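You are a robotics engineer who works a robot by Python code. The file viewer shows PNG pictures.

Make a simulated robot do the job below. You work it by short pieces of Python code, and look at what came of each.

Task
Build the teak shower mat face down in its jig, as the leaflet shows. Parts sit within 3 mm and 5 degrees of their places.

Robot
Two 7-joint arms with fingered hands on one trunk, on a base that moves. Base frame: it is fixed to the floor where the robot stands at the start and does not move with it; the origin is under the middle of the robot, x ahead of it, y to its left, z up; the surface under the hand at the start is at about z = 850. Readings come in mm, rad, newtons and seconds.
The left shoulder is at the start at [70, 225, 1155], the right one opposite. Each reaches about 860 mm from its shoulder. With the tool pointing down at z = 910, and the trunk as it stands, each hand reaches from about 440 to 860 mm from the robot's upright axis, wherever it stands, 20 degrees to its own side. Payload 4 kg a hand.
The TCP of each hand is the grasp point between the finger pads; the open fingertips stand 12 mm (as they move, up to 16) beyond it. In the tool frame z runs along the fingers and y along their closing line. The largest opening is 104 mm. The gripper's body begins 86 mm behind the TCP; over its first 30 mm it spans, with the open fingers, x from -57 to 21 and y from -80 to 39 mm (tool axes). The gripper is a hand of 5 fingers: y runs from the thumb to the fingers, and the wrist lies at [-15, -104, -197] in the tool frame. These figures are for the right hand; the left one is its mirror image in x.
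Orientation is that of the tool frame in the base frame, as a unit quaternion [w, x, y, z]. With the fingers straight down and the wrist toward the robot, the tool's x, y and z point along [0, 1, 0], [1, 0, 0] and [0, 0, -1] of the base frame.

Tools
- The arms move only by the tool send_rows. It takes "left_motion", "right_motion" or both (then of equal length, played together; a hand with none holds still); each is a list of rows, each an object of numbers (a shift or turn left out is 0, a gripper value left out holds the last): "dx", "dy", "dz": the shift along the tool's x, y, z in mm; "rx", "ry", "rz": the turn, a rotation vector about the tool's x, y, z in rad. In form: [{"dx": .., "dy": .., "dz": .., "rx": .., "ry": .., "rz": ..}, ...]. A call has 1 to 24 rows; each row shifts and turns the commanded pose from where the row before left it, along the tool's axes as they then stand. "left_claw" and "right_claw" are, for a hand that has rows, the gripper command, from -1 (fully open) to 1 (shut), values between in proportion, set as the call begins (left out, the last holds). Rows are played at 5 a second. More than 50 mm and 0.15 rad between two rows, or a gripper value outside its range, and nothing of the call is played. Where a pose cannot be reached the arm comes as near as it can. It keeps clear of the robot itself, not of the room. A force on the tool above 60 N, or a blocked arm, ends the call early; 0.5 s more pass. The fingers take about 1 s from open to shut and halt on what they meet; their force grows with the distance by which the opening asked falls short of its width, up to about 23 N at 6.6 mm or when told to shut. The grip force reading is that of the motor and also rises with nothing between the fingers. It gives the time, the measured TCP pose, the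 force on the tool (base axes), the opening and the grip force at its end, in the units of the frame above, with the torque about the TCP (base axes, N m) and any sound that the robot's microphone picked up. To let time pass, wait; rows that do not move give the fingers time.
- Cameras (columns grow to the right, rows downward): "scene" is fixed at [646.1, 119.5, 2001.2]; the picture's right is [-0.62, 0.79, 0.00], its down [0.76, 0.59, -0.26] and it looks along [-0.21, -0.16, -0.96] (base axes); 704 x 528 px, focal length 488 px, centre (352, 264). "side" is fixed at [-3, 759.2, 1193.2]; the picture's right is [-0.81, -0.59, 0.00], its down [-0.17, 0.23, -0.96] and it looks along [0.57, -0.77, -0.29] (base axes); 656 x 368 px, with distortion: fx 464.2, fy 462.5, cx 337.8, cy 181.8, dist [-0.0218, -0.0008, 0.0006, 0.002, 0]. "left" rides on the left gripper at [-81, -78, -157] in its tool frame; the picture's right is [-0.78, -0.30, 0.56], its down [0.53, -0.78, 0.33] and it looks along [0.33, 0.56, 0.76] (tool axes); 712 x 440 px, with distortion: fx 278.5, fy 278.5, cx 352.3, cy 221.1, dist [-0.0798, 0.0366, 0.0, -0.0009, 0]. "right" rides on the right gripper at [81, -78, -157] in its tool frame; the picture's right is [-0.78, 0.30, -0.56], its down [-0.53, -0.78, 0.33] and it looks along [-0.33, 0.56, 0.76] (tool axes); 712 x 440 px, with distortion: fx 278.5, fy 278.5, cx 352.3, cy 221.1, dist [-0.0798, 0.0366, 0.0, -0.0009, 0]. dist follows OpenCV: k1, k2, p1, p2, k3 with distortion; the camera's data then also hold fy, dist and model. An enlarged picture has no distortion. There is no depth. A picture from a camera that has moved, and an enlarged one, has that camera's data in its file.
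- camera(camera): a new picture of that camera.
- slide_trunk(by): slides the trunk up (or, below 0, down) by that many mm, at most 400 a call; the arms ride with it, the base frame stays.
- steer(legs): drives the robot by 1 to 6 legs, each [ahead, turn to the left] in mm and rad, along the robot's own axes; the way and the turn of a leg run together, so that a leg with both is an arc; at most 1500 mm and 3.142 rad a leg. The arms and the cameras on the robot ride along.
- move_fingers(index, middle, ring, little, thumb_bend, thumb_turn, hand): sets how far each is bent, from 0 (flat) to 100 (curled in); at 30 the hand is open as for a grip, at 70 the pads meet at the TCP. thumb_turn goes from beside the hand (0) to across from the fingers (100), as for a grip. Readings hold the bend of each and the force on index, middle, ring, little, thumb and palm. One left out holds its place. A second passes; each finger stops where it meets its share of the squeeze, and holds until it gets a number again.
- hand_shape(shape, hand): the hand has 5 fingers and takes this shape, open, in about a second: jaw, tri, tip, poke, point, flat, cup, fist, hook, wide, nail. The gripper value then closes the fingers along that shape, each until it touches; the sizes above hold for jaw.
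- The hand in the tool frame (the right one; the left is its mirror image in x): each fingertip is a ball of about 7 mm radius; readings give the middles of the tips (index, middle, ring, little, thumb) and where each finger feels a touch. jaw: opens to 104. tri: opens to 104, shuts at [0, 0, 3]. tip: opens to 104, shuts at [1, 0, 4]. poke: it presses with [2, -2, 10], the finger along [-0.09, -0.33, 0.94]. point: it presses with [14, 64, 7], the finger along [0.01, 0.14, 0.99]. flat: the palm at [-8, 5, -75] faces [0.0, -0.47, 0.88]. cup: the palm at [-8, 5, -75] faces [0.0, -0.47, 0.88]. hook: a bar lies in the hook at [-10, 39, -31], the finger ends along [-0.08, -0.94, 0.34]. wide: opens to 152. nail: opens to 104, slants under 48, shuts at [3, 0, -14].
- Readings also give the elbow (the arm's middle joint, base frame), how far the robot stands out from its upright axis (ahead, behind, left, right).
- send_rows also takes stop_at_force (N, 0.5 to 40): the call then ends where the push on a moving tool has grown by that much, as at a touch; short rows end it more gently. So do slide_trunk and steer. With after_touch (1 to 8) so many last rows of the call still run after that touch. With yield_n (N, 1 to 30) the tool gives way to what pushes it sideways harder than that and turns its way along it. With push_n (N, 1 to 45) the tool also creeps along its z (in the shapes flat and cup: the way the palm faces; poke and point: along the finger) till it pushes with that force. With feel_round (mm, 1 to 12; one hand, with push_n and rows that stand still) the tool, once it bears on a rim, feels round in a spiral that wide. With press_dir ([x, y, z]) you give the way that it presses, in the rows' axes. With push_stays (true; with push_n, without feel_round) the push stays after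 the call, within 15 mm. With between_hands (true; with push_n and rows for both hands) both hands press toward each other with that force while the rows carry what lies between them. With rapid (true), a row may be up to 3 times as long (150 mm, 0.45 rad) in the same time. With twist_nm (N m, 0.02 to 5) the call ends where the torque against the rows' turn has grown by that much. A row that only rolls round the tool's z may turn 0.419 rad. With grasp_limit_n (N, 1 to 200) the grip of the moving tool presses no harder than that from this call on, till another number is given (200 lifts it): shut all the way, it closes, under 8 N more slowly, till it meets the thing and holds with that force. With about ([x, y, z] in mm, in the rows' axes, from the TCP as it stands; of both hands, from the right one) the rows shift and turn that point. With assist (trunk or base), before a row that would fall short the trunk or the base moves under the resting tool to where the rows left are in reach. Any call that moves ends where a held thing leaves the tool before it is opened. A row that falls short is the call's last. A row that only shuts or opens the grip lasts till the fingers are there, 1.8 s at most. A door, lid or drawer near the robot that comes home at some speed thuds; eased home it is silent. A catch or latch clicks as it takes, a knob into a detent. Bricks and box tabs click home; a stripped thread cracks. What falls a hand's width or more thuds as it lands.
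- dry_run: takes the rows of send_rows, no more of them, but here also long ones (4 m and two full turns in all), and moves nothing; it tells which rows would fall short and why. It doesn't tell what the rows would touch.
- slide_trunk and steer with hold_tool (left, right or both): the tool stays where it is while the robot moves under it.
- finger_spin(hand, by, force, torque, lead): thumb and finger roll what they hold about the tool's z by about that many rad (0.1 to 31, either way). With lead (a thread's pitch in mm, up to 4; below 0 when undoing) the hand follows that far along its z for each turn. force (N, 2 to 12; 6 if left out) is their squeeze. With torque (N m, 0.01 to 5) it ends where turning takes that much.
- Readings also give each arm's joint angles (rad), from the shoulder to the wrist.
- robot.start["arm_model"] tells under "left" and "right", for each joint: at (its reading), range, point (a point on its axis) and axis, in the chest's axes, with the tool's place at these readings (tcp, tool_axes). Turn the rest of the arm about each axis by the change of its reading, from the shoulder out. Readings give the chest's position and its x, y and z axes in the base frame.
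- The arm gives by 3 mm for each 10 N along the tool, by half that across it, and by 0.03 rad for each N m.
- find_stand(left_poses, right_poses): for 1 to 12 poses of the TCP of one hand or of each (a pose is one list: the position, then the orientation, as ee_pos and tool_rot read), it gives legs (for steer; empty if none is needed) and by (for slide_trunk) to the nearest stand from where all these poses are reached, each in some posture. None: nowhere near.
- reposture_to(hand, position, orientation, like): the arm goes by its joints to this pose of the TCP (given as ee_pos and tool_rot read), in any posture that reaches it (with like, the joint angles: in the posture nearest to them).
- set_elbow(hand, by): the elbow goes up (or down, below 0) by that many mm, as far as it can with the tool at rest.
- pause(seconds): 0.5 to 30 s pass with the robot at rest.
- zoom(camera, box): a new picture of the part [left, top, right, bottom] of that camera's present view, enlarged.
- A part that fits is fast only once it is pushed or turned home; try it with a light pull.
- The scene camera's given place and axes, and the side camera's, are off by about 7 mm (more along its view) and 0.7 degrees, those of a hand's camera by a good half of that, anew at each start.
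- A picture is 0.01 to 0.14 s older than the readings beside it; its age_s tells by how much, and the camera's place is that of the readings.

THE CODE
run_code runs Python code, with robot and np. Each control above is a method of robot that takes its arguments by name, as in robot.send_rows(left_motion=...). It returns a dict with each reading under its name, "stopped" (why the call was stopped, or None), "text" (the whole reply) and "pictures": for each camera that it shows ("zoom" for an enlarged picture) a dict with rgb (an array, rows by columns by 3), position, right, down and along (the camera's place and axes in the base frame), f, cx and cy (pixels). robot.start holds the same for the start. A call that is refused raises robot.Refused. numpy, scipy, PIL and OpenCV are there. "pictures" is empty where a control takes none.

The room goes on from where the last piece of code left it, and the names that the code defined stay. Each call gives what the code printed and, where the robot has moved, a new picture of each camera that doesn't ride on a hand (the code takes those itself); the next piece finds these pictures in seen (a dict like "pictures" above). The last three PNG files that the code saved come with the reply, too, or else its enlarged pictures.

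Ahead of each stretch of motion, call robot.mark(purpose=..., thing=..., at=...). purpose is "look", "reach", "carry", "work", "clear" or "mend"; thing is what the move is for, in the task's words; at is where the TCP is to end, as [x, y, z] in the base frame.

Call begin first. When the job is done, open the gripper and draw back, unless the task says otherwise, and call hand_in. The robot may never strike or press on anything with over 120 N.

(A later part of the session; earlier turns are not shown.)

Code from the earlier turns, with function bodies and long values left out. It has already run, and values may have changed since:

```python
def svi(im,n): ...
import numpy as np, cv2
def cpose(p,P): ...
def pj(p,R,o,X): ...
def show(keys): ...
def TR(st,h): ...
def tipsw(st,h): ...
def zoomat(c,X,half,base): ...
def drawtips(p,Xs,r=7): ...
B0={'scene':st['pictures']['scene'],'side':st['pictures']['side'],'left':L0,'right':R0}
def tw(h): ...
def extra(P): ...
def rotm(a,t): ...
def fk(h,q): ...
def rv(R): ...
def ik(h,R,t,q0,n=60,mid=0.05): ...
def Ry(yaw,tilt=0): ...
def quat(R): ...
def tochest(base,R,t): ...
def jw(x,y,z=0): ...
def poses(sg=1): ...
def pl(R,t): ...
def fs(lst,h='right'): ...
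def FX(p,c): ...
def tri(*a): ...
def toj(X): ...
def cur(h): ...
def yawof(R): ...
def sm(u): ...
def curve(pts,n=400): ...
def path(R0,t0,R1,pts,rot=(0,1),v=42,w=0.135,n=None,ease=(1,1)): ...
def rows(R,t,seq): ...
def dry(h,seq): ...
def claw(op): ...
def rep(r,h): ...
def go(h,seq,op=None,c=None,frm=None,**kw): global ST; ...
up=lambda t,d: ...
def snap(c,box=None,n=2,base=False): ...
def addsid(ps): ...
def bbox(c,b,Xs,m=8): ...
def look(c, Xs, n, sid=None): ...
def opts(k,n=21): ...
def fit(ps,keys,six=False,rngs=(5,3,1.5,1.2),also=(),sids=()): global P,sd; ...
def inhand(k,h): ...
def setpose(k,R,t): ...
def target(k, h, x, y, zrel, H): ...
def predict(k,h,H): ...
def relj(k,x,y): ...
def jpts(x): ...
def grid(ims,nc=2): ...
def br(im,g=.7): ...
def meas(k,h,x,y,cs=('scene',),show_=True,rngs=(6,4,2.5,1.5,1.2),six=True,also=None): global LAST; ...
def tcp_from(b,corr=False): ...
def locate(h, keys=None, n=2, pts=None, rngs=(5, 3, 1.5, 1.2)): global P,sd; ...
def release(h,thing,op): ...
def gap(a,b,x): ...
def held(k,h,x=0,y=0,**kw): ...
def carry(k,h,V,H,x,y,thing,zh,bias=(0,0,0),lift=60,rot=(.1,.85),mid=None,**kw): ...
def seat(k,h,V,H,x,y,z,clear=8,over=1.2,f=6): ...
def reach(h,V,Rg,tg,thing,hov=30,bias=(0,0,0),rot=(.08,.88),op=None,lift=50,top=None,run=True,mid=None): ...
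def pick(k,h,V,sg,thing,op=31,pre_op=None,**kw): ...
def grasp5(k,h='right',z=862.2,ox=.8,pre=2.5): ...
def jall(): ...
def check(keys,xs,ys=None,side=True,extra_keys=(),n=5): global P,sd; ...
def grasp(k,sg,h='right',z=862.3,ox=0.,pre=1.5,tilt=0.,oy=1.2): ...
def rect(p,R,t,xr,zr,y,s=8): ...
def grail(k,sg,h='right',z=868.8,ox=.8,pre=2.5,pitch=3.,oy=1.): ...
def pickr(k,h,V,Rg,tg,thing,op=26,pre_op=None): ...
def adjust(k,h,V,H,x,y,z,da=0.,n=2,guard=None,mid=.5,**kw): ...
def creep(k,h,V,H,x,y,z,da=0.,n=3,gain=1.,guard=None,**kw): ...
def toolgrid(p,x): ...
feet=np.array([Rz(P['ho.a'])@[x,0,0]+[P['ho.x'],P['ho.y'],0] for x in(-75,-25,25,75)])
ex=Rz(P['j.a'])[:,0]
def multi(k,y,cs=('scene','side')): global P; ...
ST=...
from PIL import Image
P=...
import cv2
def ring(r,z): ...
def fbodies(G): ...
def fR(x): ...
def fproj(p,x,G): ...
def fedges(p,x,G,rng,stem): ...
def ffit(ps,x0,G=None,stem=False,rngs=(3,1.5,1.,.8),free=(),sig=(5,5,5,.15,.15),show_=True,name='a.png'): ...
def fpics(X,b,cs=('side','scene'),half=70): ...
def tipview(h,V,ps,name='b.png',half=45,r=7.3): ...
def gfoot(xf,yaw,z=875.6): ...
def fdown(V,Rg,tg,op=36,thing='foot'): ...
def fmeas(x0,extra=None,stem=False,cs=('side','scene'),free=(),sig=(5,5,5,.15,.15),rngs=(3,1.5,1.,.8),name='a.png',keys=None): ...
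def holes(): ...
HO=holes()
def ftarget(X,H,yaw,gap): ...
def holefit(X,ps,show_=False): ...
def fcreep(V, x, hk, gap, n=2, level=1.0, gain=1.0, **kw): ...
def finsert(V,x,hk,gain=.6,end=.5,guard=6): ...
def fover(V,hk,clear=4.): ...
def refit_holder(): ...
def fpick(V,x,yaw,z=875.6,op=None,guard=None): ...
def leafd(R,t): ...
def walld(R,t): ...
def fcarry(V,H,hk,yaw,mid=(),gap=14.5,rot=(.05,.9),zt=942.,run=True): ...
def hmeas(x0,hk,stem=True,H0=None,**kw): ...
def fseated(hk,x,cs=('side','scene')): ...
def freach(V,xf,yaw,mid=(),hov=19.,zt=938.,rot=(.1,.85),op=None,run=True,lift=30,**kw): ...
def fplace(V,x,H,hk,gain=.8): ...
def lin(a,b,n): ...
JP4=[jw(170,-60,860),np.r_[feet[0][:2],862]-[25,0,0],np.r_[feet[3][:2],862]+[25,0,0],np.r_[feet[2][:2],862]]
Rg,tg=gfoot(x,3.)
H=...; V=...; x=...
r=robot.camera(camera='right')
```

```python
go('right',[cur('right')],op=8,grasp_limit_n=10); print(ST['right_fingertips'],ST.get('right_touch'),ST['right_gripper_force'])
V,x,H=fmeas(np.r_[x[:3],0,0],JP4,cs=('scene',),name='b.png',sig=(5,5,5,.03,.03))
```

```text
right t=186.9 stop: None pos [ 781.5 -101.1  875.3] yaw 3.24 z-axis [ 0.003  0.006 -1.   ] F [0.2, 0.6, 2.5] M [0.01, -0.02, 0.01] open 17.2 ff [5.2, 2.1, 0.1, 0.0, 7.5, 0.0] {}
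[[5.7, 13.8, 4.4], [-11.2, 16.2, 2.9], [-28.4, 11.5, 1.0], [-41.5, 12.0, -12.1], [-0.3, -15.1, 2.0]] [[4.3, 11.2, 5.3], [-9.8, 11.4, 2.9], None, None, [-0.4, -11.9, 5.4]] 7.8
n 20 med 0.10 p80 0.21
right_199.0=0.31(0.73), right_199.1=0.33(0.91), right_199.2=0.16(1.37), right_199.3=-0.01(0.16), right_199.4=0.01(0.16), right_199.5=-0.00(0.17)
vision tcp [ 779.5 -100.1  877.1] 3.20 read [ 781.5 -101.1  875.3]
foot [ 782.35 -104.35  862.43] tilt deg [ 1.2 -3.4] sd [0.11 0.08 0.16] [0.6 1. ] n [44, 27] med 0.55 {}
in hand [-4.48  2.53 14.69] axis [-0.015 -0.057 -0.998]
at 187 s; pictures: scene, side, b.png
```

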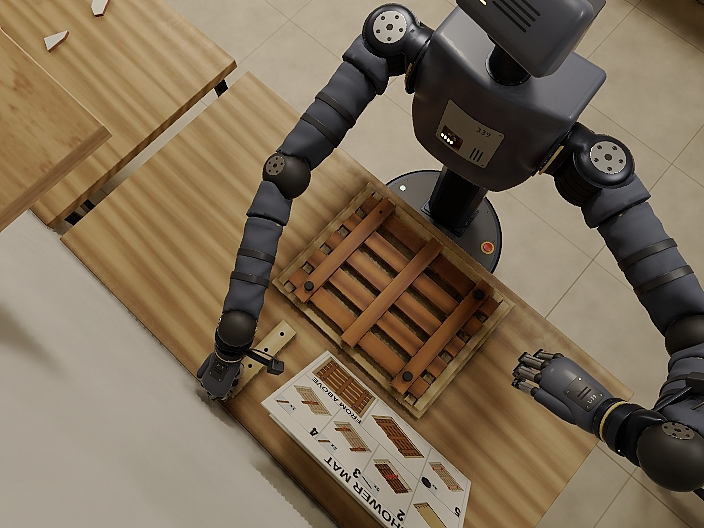

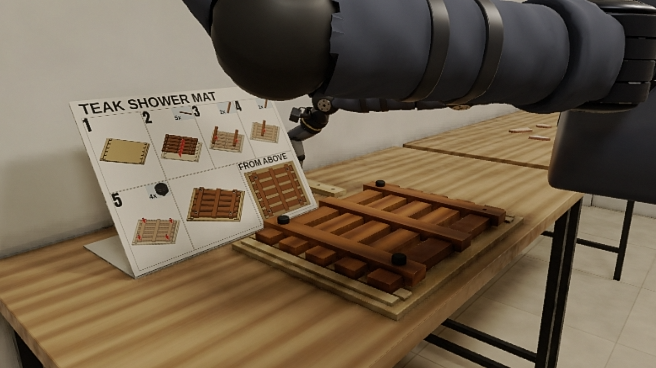

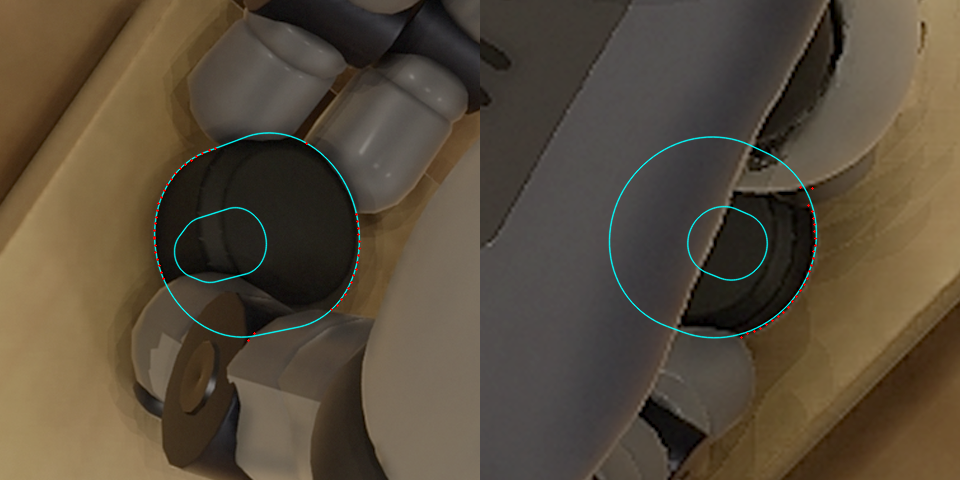

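```python
t1=up(V[1],15); tm=np.array([600,-100,945.])
seq=[(V[0],up(V[1],6)),(V[0],t1)]+path(V[0],t1,Ry(25),[up(t1,14)+[-5,-2,0],np.array([745,-108,930.]),np.array([680,-106,943.]),tm],rot=(.1,1),v=36,w=.125)
d=robot.dry_run(right_motion=rows(*V,seq))['text']; print(len(seq),d[:30],[round(leafd(*s)) for s in seq],[t.round(0).astype(int).tolist() for _,t in seq])
if d.startswith('every'):
    robot.mark(purpose='carry',thing='foot',at=[float(v) for v in up(HO['nearR'],14)]); go('right',seq,frm=V); print(ST['right_fingertips'],ST.get('right_touch'))
    V,b,q=locate('right',pts=np.array([jw(160,-150,888),jw(124,-200,880),jw(170,-60,860),np.r_[feet[0][:2],862]]))
    x0=np.r_[V[0]@[-3.8,2.4,14.3]+V[1],0,0]; fp=fpics(x0[:3],b); x,_=ffit(fp,x0,stem=True,rngs=(4,3,1.5,1.,.8))
    H=(V[0].T@fR(x),V[0].T@(x[:3]-V[1])); print('in hand',H[1].round(2),'axis',H[0][:,2].round(3))
```

```text
10 every row is in reach
right fi [16, 18, 20, 32, 66, 89, 84, 84, 83, 84] [[780, -100, 883], [780, -100, 892], [776, -101, 899], [759, -104, 916], [729, -106, 930], [697, -106, 938], [665, -104, 942], [633, -102, 944], [608, -101, 945], [600, -100, 945]]
right t=189.4 stop: None pos [ 601.6 -101.6  942.6] yaw 24.75 z-axis [ 0.  0. -1.] F [-1.2, 0.0, 0.2] M [0.02, 0.02, 0.01] open 15.8 ff [1.6, 4.2, 0.0, 0.1, 5.0, 0.0] {}
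[[6.1, 11.2, 2.9], [-12.1, 14.6, 3.8], [-28.7, 9.0, 1.2], [-42.2, 10.4, -12.2], [-0.3, -15.1, 2.0]] [[3.9, 9.6, 3.1], [-9.6, 10.3, 2.3], None, None, [-1.3, -8.5, 2.6]]
n 321 med 0.18 p80 0.37
right_200.0=0.03(0.57), right_200.1=0.49(0.62), right_200.2=1.11(0.39), right_200.3=0.11(0.13), right_200.4=0.13(0.13), right_200.5=-0.06(0.10)
vision tcp [ 601.1 -101.3  943.1] 24.73 read [ 601.6 -101.6  942.6]
foot [ 604.9  -104.27  929.51] tilt deg [0.8 1.6] sd [0.04 0.03 0.05] [0.3 0.3] n [39, 49, 12] med 0.28 {}
in hand [-4.16  2.12 13.63] axis [-0.03   0.024 -0.999]
at 189 s; pictures: scene, side, a.png
```

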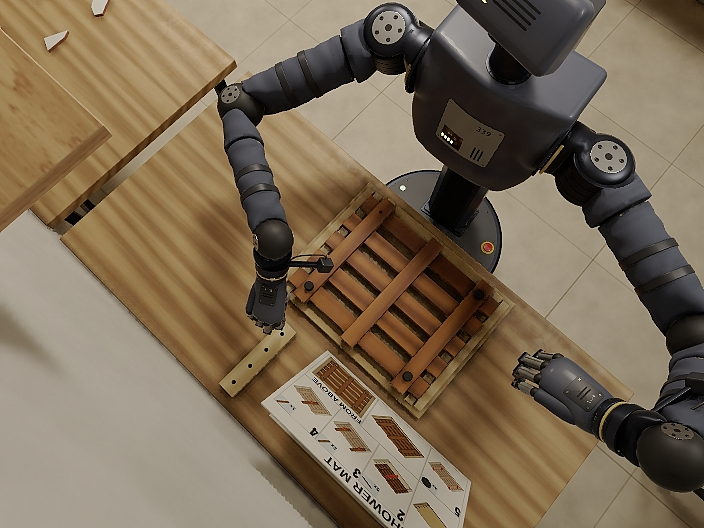

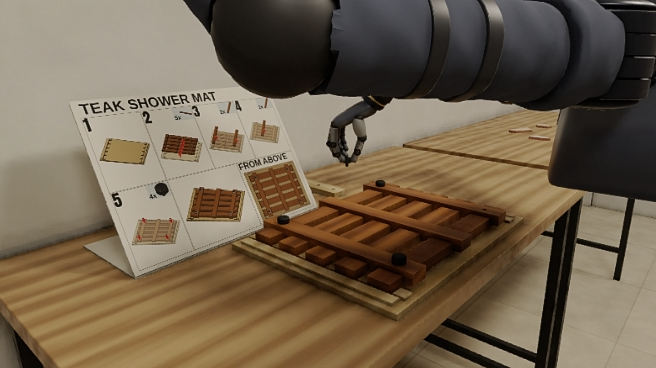

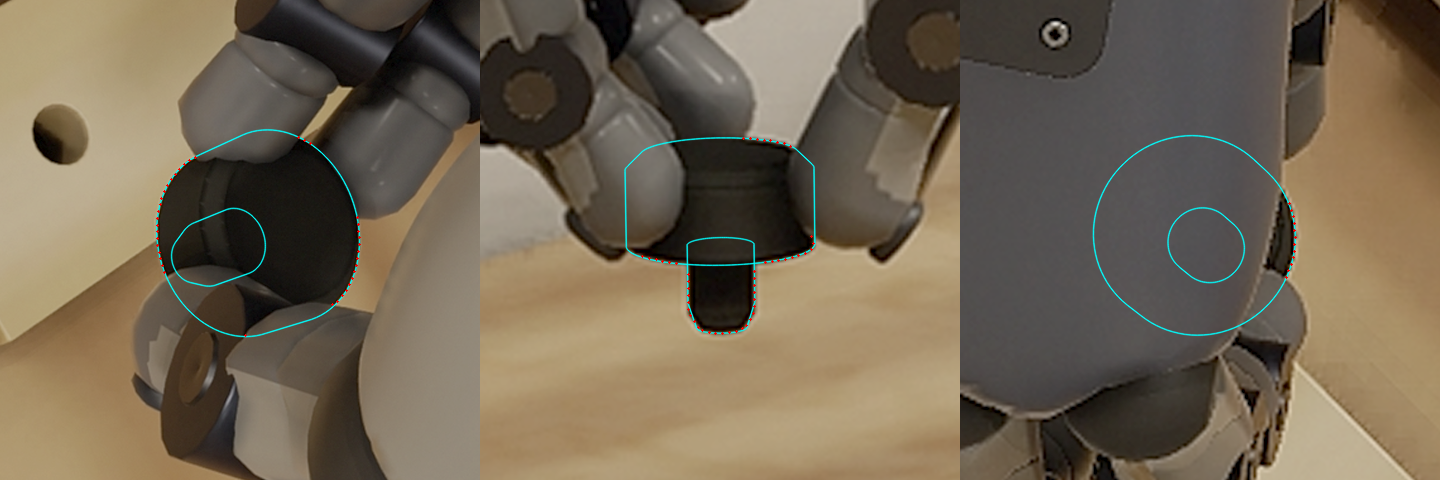

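```python
Rt,tt=ftarget(HO['nearR'],H,108.,16.5)
seq=path(*V,Rt,[np.array([500,-92,947.]),np.array([380,-82,946.]),np.r_[tt[:2]+[20,0],941],up(tt,15),tt],rot=(0,.8),v=30,w=.13)
d=robot.dry_run(right_motion=rows(*V,seq))['text']; print(len(seq),d[:300] if not d.startswith('every') else d[:22],[t.round(0).astype(int).tolist() for _,t in seq])
if d.startswith('every'):
    go('right',seq,frm=V); print(ST['right_joint angles'],ST['right_elbow'])
    H4=H; V,x,H=hmeas(np.r_[up(HO['nearR'],16.5),0,0],'nearR',H0=H4,sig=(2,2,2,.02,.02))
```

```text
16 every row is in reach
 [[594, -101, 943], [571, -99, 944], [543, -96, 945], [519, -94, 946], [497, -92, 946], [477, -90, 946], [456, -89, 946], [436, -88, 946], [415, -86, 946], [392, -85, 945], [367, -85, 945], [338, -85, 944], [308, -85, 942], [278, -86, 938], [260, -87, 925], [259, -87, 918]]
right t=193.0 stop: None pos [260.8 -88.4 921.7] yaw 108.21 z-axis [ 0.015  0.035 -0.999] F [0.3, -1.1, 1.0] M [-0.01, -0.01, 0.01] open 14.2 ff [2.7, 6.2, 0.0, 0.0, 7.6, 0.1] {}
[1.056, 1.004, -1.34, 2.48, 1.541, -1.044, -0.536] [242.5, -491.3, 1095.9]
n 655 med 0.29 p80 0.93
right_201.0=-1.96(0.46), right_201.1=-1.43(0.37), right_201.2=1.77(0.34), right_201.3=-0.00(0.08), right_201.4=0.07(0.08), right_201.5=0.08(0.08)
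vision tcp [257.4 -87.1 920.7] 108.20 read [260.8 -88.4 921.7]
foot [261.19 -83.58 907.54] tilt deg [-2.5 -0.5] sd [0.05 0.08 0.06] [0.6 0.5] n [31, 35, 0] med 0.59 {}
in hand [-4.3   1.75 13.31] axis [-0.031  0.073 -0.997]
tip - hole [-1.59 -1.09  9.73] base - hole [-1.68 -0.66 19.62]
at 193 s; pictures: scene, side, a.png
```

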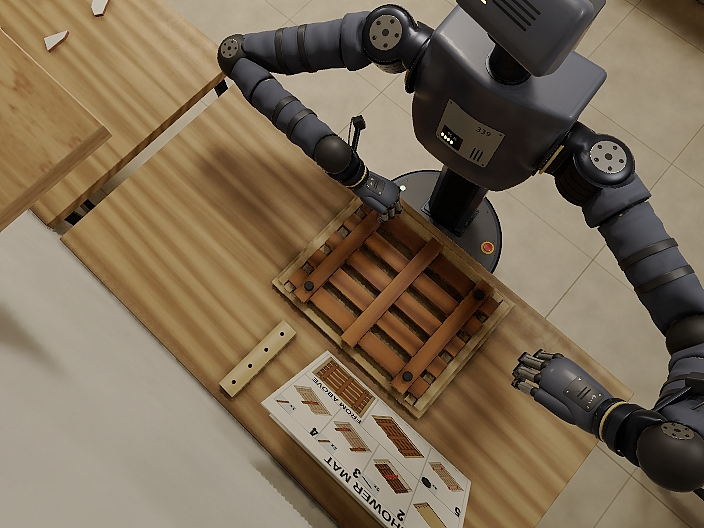

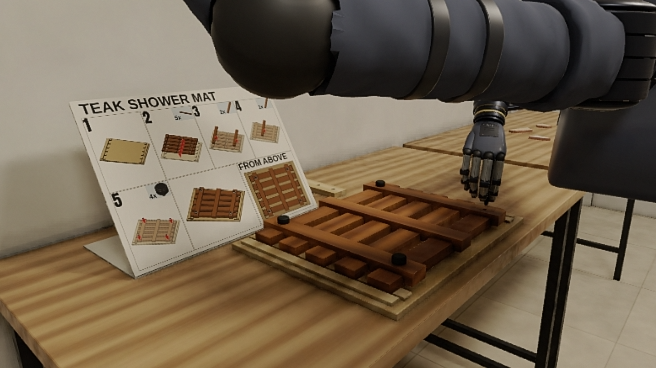

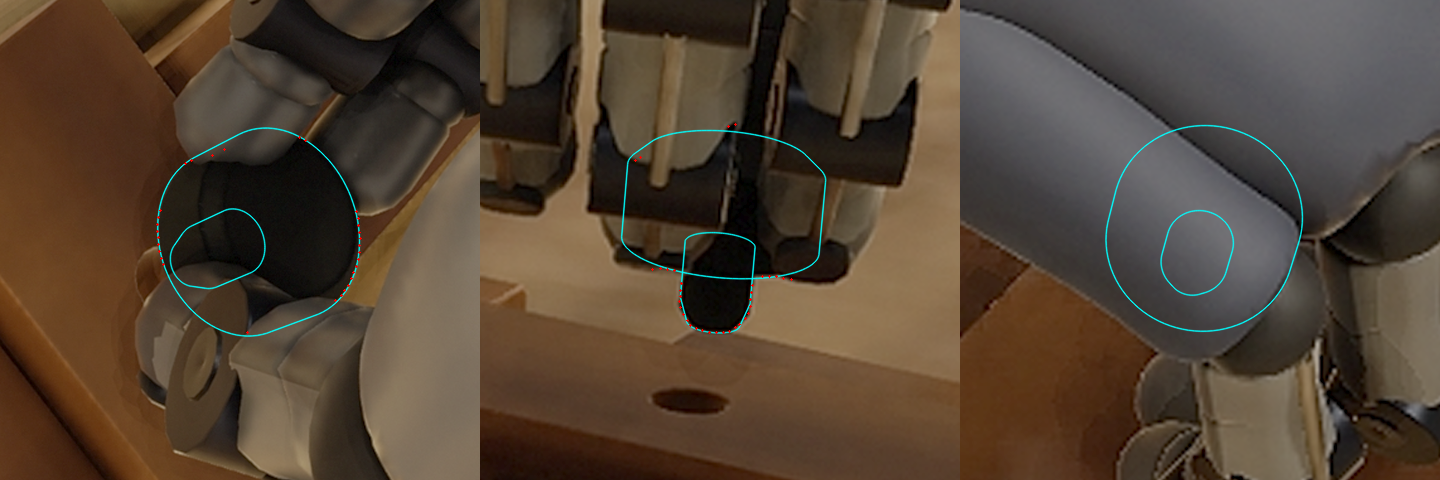

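```python
a=V[0]@H4[0][:,2]; x4=np.r_[V[0]@H4[1]+V[1],-a[1],a[0]]; xm=(x+x4)/2; print((xm[:3]+fR(xm)@[0,0,-9.9]-HO['nearR']).round(2))
x0=fcreep(V,xm,'nearR',11.8,n=3,level=0.,gain=.75)
V,x,H=hmeas(x0,'nearR',H0=H4,sig=(2,2,2,.01,.01))
a=V[0]@H4[0][:,2]; x4=np.r_[V[0]@H4[1]+V[1],-a[1],a[0]]; print('by earlier in-hand pose',(x4[:3]+fR(x4)@[0,0,-9.9]-HO['nearR']).round(2))
```

```text
[-1.78 -0.69  9.56]
right t=193.8 stop: None pos [261.7 -87.9 912.2] yaw 108.10 z-axis [ 0.015  0.035 -0.999] F [-0.2, -0.3, 0.7] M [0.01, 0.0, 0.0] open 14.2 ff [2.7, 6.1, 0.0, 0.0, 7.7, 0.0] {}
n 625 med 0.28 p80 0.90
right_202.0=-1.31(0.45), right_202.1=-0.96(0.34), right_202.2=1.49(0.33), right_202.3=0.03(0.08), right_202.4=0.09(0.08), right_202.5=0.01(0.07)
vision tcp [259.5 -86.7 912.9] 108.18 read [261.7 -87.9 912.2]
foot [263.35 -81.11 897.98] tilt deg [8.6 5.8] sd [0.07 0.09 0.05] [0.5 0.5] n [26, 45, 2] med 0.89 {}
in hand [-4.99  3.69 15.13] axis [-0.076 -0.145 -0.987]
tip - hole [-0.52  3.29  0.32] base - hole [ 0.48  1.81 10.06]
by earlier in-hand pose [0.12 0.05 1.59]
at 194 s; pictures: scene, side, a.png
```

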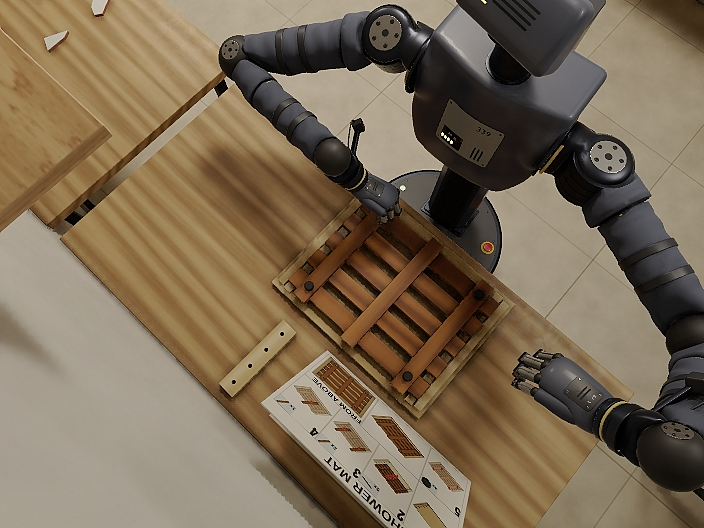

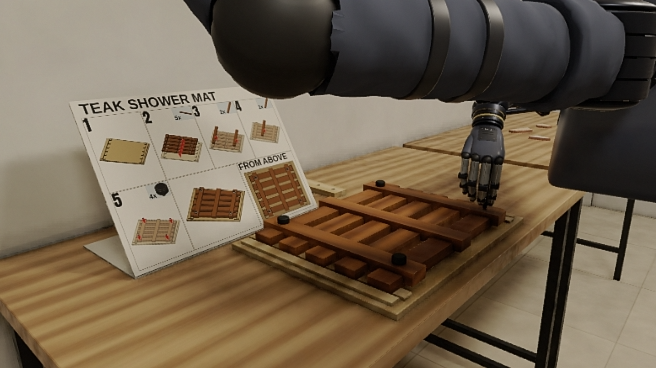

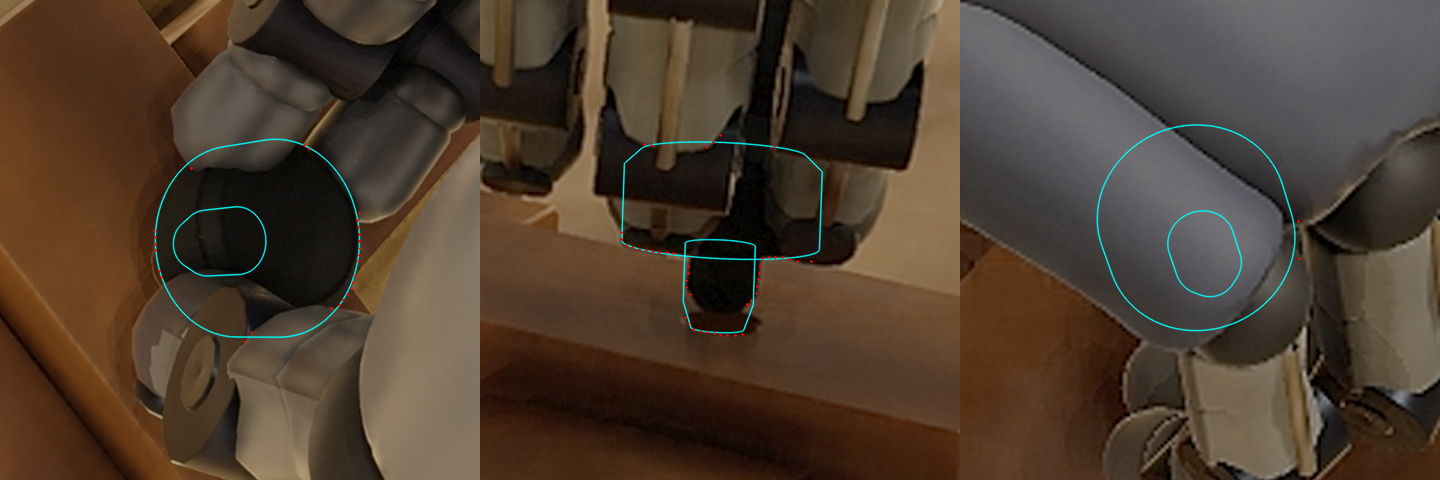

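```python
xi=x4.copy(); xi[1]-=.4; xi[2]+=.2
x0=finsert(V,xi,'nearR',gain=.6,end=1.3)
V,b,q=locate('right',pts=np.array([HO['nearR'],jw(-160,-150,888),jw(-124,-200,880),jw(-62,-90,880),jw(-144,-70,880)]))
a=V[0]@H4[0][:,2]; x4=np.r_[V[0]@H4[1]+V[1],-a[1],a[0]]; print('base - hole',(x4[:3]-HO['nearR']).round(2))
fp=fpics(x4[:3],b); x,_=ffit(fp,x4,rngs=(1.,.8),sig=(1,1,1,.01,.01))
```

```text
right t=195.2 stop: None pos [261.  -88.1 903.2] yaw 108.21 z-axis [ 0.013  0.034 -0.999] F [-0.7, 0.9, 0.1] M [0.02, 0.0, 0.02] open 14.3 ff [2.4, 7.1, 0.0, 0.0, 7.5, 0.1] {}
[[4.0, 8.8, 3.4], [-9.2, 11.3, 4.5], None, None, [-1.6, -8.5, 2.3]] []
n 285 med 0.33 p80 1.04
right_203.0=-0.90(0.53), right_203.1=-0.80(0.47), right_203.2=0.97(0.46), right_203.3=0.09(0.10), right_203.4=0.05(0.10), right_203.5=0.00(0.11)
vision tcp [258.4 -86.8 902.3] 108.21 read [261.  -88.1 903.2]
base - hole [-0.93 -0.11  0.93]
foot [262.68 -82.25 888.29] tilt deg [1.7 0.6] sd [0.08 0.13 0.1 ] [0.7 0.6] n [24, 19, 0] med 0.72 {}
at 195 s; pictures: scene, side, a.png
```

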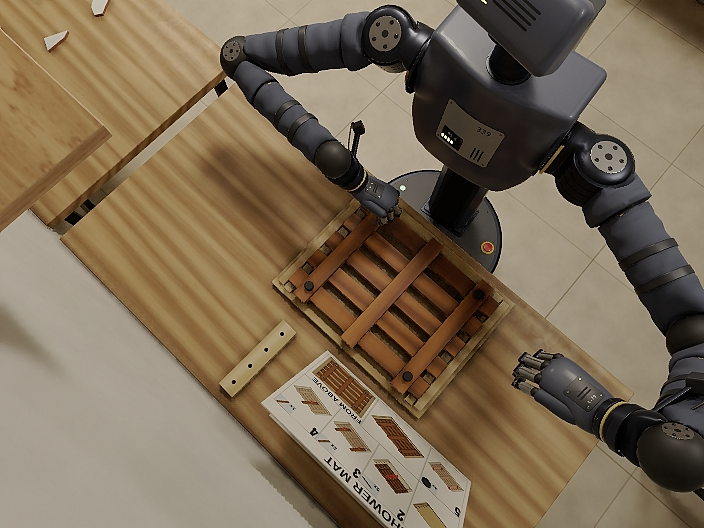

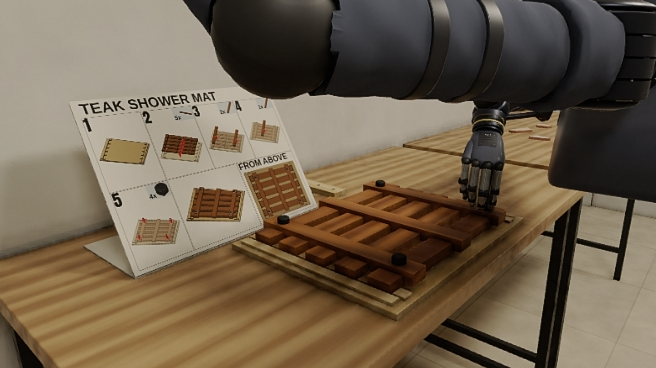

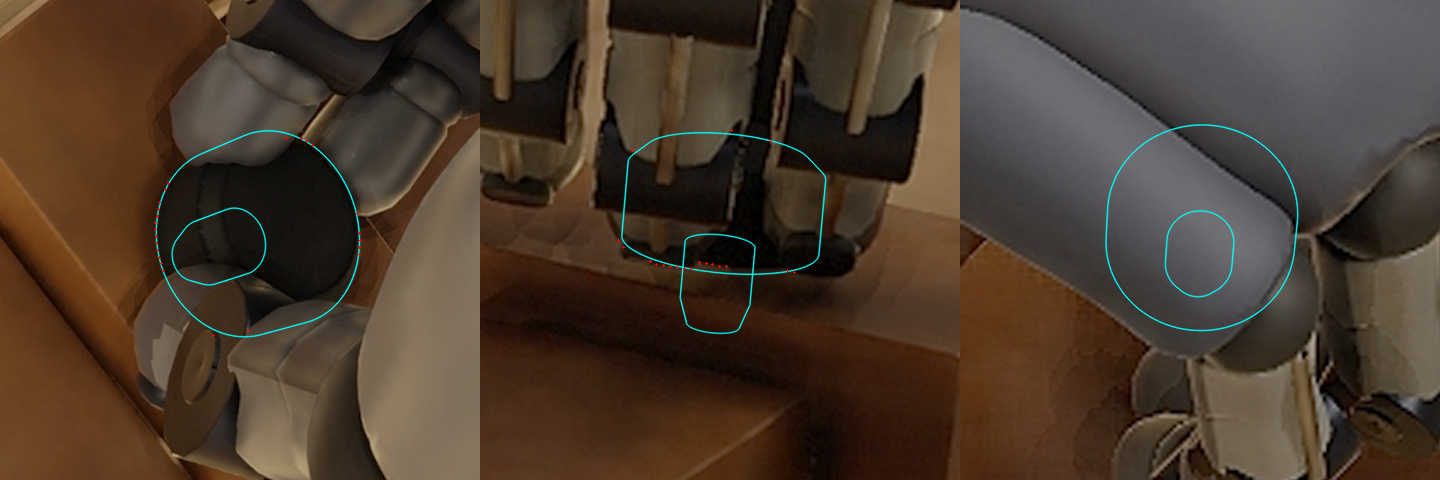

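```python
release('right','foot',38)
R0,t0=cur('right'); te=np.array([470,-290,1040.])
seq=path(R0,t0,Ry(55),[up(t0,36),t0+[30,0,62],np.array([400,-130,1000.]),np.array([455,-230,1030.]),te],rot=(.35,1),v=42,w=.135)
d=robot.dry_run(right_motion=rows(R0,t0,seq))['text']; print(len(seq),d[:300],[t.round(0).astype(int).tolist() for _,t in seq])
if d.startswith('every'):
    robot.mark(purpose='clear',thing='foot',at=[float(v) for v in te]); go('right',seq,op=60,grasp_limit_n=200)
    ps,es=check(['s1','s2','s3','s4','s5','rA','rB','rC'],[124.3,62.2,0,-62.2,-124.3,0,0,0],[0,0,0,0,0,-150,150,0])
    HO=holes(); rows_=[]
    for hk in HO:
        fp=[zoomat(c,up(HO[hk],5),{'side':55,'scene':59}[c],B0[c]) for c in('side','scene')]
        x,_=ffit(fp,np.r_[HO[hk],0,0],sig=(2,2,5,.05,.05),rngs=(1.5,1.,.8),name='t.png'); print(hk,'off',(x[:3]-HO[hk]).round(2)); rows_.append(np.array(Image.open('t.png'))[60:400])
    svi(np.concatenate([np.concatenate(rows_[:2],1),np.concatenate(rows_[2:],1)]),'a.png')
    p=zoomat('scene',jw(0,0,880),170,B0['scene']); svi(br(cv2.resize(p['rgb'],None,fx=1.5,fy=1.5,interpolation=cv2.INTER_CUBIC)),'b.png')
    p=zoomat('side',jw(20,20,880),190,B0['side']); svi(br(cv2.resize(p['rgb'],None,fx=2,fy=2,interpolation=cv2.INTER_CUBIC)),'t.png')
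```

```text
right t=196.6 stop: None pos [261.  -88.6 902.9] yaw 108.21 z-axis [ 0.013  0.034 -0.999] F [0.4, 0.3, -0.6] M [0.01, 0.0, 0.02] open 37.4 ff [0.1, 0.1, 0.1, 0.1, 0.0, 0.0] {}
12 every row is in reach
right fingertips at the last pose, as now bent (base frame): [[479.0, -265.0, 1036.0], [494.0, -275.0, 1036.0], [507.0, -285.0, 1039.0], [520.0, -291.0, 1052.0], [454.0, -312.0, 1037.0]] [[261, -89, 914], [272, -90, 943], [306, -97, 967], [344, -111, 982], [377, -132, 994], [400, -153, 1004], [418, -174, 1011], [432, -197, 1019], [446, -221, 1026], [458, -251, 1033], [467, -280, 1038], [470, -290, 1040]]
right t=199.4 stop: None pos [ 470.9 -289.4 1039.5] yaw 54.72 z-axis [ 0.004  0.001 -1.   ] F [-0.3, -0.1, -0.6] M [0.01, 0.01, 0.04] open 58.2 ff [0.0, 0.1, 0.0, 0.0, 0.0, 0.0] {}
n 5094 0.1 0.28
s1 ends/centre in jig: [[0.28, 199.74, 1.8], [0.14, -0.45, 1.77], [-0.0, -200.65, 1.74]] roll 0.16
s2 ends/centre in jig: [[0.26, 200.62, 1.67], [0.1, 0.42, 1.81], [-0.06, -199.77, 1.94]] roll 0.16
s3 ends/centre in jig: [[-0.15, -199.17, 2.01], [0.04, 1.02, 1.87], [0.23, 201.22, 1.72]] roll -0.15
s4 ends/centre in jig: [[0.01, -199.27, 1.92], [0.11, 0.92, 1.92], [0.22, 201.12, 1.92]] roll -0.11
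s5 ends/centre in jig: [[-0.79, -198.86, 2.33], [-0.23, 1.34, 2.23], [0.33, 201.53, 2.13]] roll -0.06
rA ends/centre in jig: [[-160.59, -0.26, 8.23], [-0.32, -0.56, 8.23], [159.95, -0.86, 8.23]] roll -0.06
rB ends/centre in jig: [[-160.29, 0.85, 8.25], [-0.02, 0.13, 8.26], [160.25, -0.59, 8.27]] roll 0.03
rC ends/centre in jig: [[-160.32, 0.78, 8.34], [-0.05, 0.0, 8.26], [160.21, -0.77, 8.19]] roll 0.09
foot [ 511.   -103.24  888.08] tilt deg [-0.2 -0.1] sd [0.04 0.04 0.03] [0.3 0.3] n [82, 82] med 0.19 {}
farR off [0.56 0.29 0.15]
foot [262.47 -83.23 888.2 ] tilt deg [-0.5 -0.1] sd [0.04 0.05 0.03] [0.3 0.3] n [83, 65] med 0.20 {}
nearR off [-0.33 -0.27  0.27]
foot [535.47 195.75 888.2 ] tilt deg [0.1 0. ] sd [0.04 0.04 0.03] [0.3 0.3] n [82, 90] med 0.24 {}
farL off [ 0.42 -0.04  0.23]
foot [287.2  216.72 888.01] tilt deg [-1.8 -3.6] sd [0.05 0.06 0.05] [0.5 0.6] n [78, 57] med 0.38 {}
nearL off [-0.25 -0.3   0.06]
at 199 s; pictures: scene, side, a.png, b.png, t.png
```

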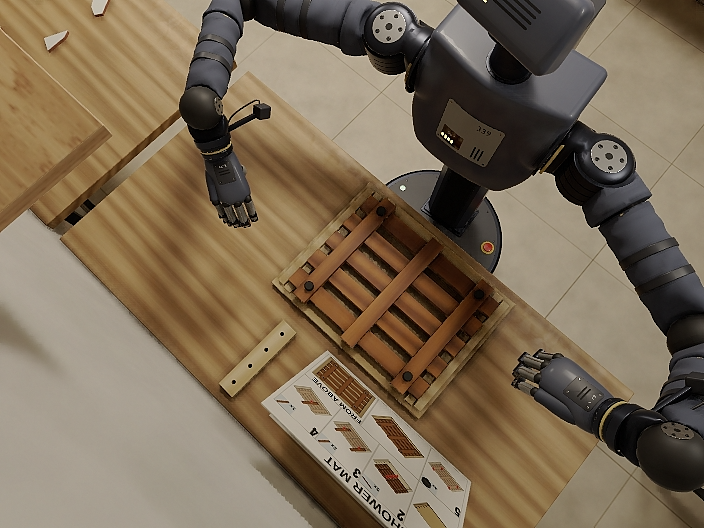

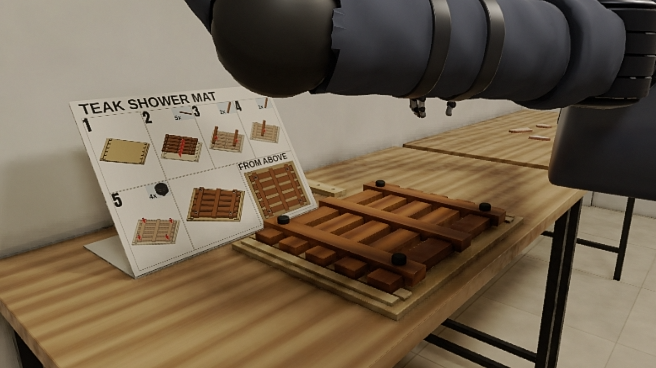

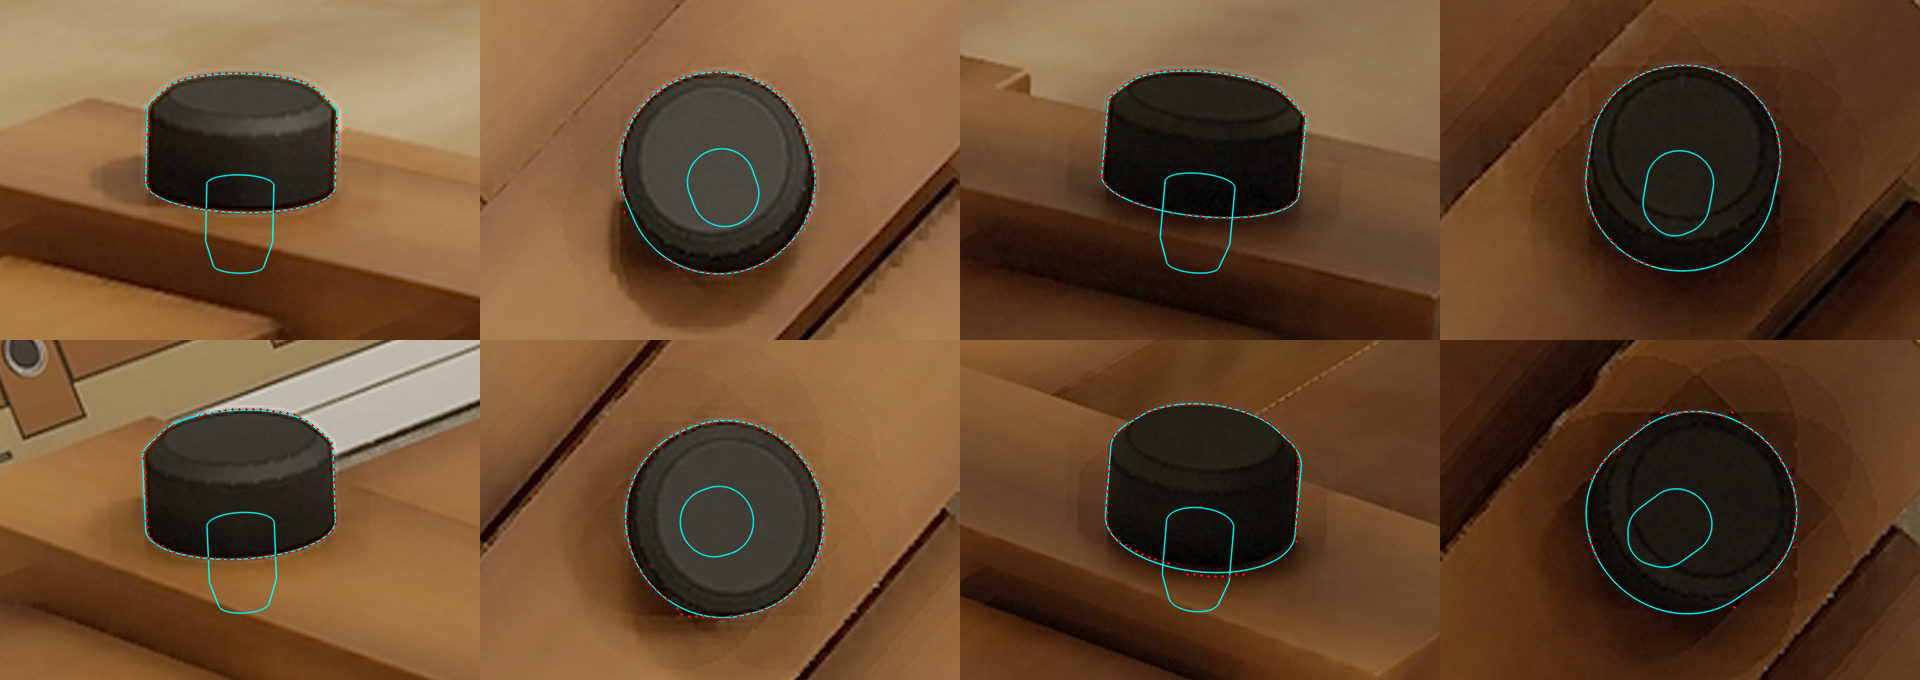

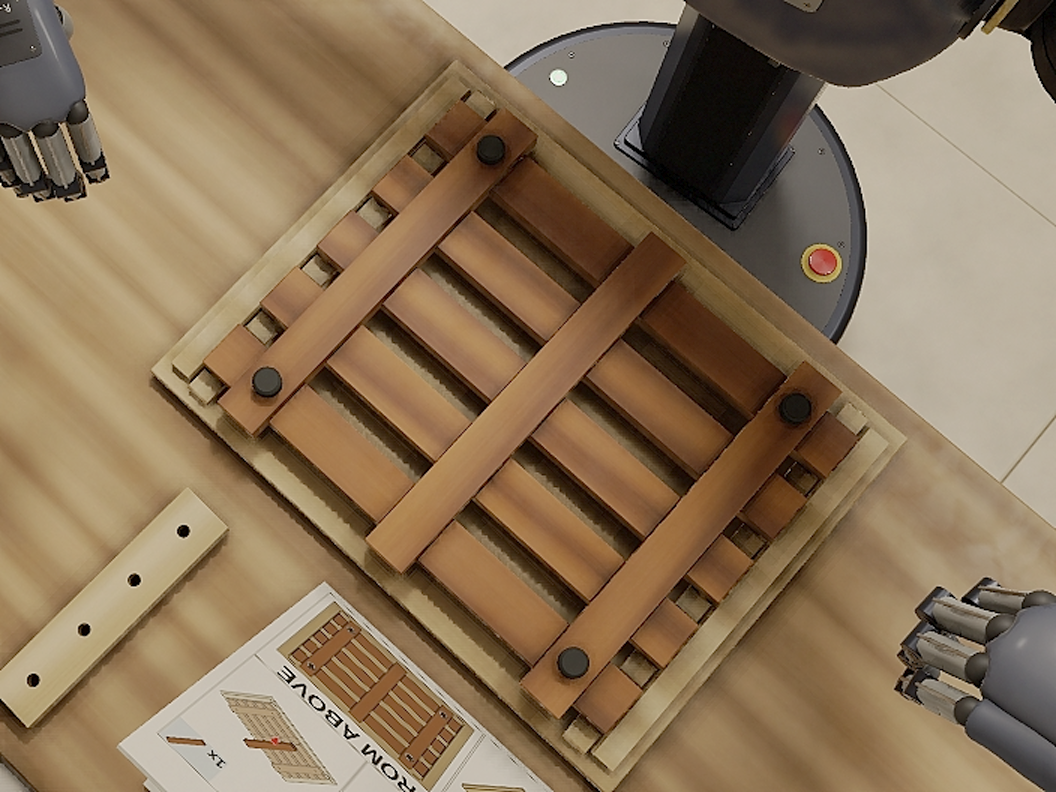

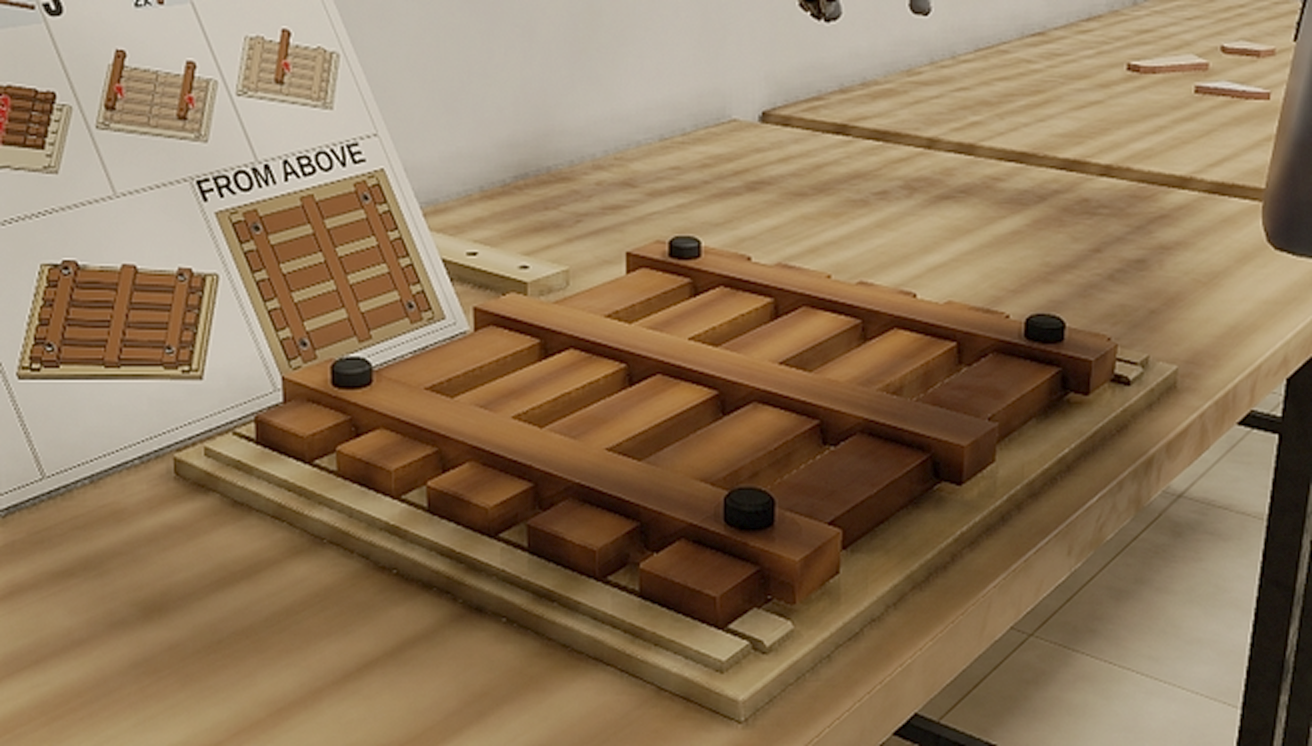

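```python
hk='nearL'
fp=[zoomat(c,up(HO[hk],5),{'side':55,'scene':59}[c],B0[c]) for c in('side','scene')]
for p in fp:
    p['rgb']=np.mean([p['rgb']]+[zoomat(p['cam'],up(HO[hk],5),{'side':55,'scene':59}[p['cam']],B0[p['cam']])['rgb'] for _ in range(3)],0).astype(np.uint8)
x,_=ffit(fp,np.r_[HO[hk]+[-.3,-.3,.2],0,0],sig=(2,2,5,.05,.05),rngs=(.6,.5),show_=False)
x=np.r_[x[:3],0,0]; ims=[]
for p in fp:
    R,o=cpose(p,P); c=pj(p,R,o,up(x[:3],5)[None])[0]; s=p['f']/((x[:3]-o)@R[:,2]); k=640/(36*s)
    im=cv2.warpAffine(p['rgb'],np.array([[k,0,320-k*c[0]],[0,k,320-k*c[1]]]),(640,640),flags=cv2.INTER_CUBIC); im=np.ascontiguousarray((np.clip(im/90.,0,1)**.7*255).astype(np.uint8))
    for r_,z_ in((11,0),(11,9),(9.2,10.8)):
        for u in (pj(p,R,o,x[:3]+ring(r_,z_))[::3]-c)*k+320: cv2.circle(im,tuple(np.round(u).astype(int)),1,(0,255,255),-1)
    ims.append(im)
svi(np.concatenate(ims,1),'a.png'); print(ST['left_opening'],ST['right_opening'])
```

```text
foot [287.01 216.8  888.2 ] tilt deg [-0.5 -0.3] sd [0.05 0.05 0.04] [0.4 0.5] n [72, 51] med 0.15 {}
41.3 58.2
at 199 s; pictures: a.png
```

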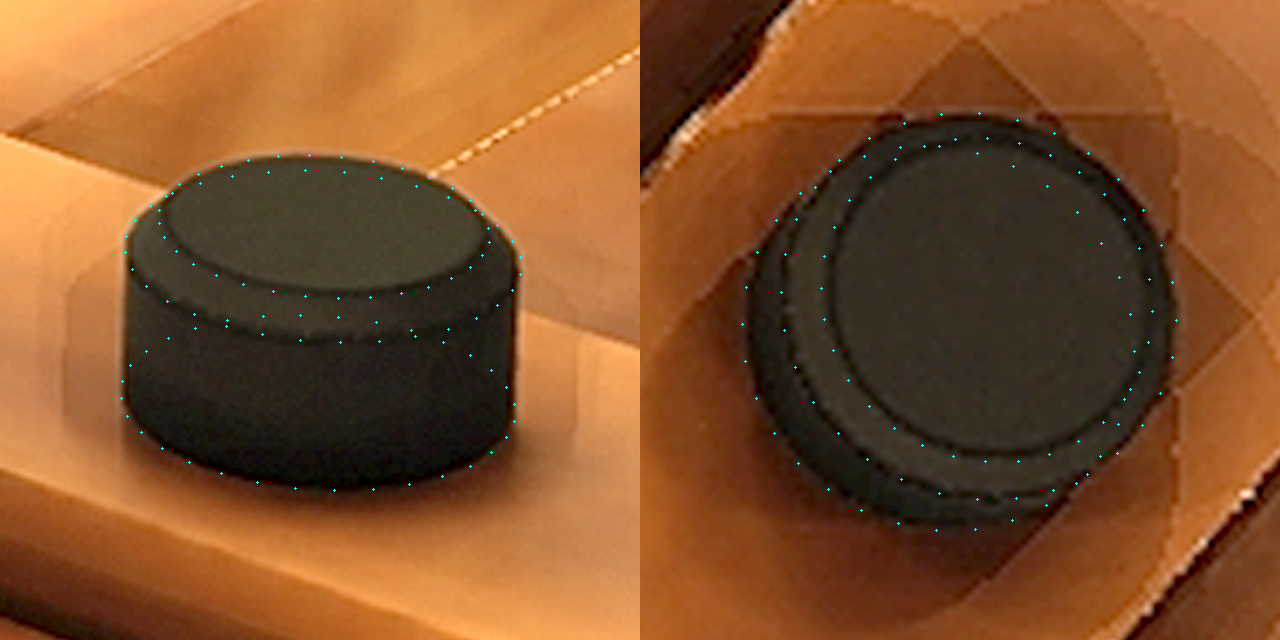

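Request:
hand_in()

```text
Handed in.
```

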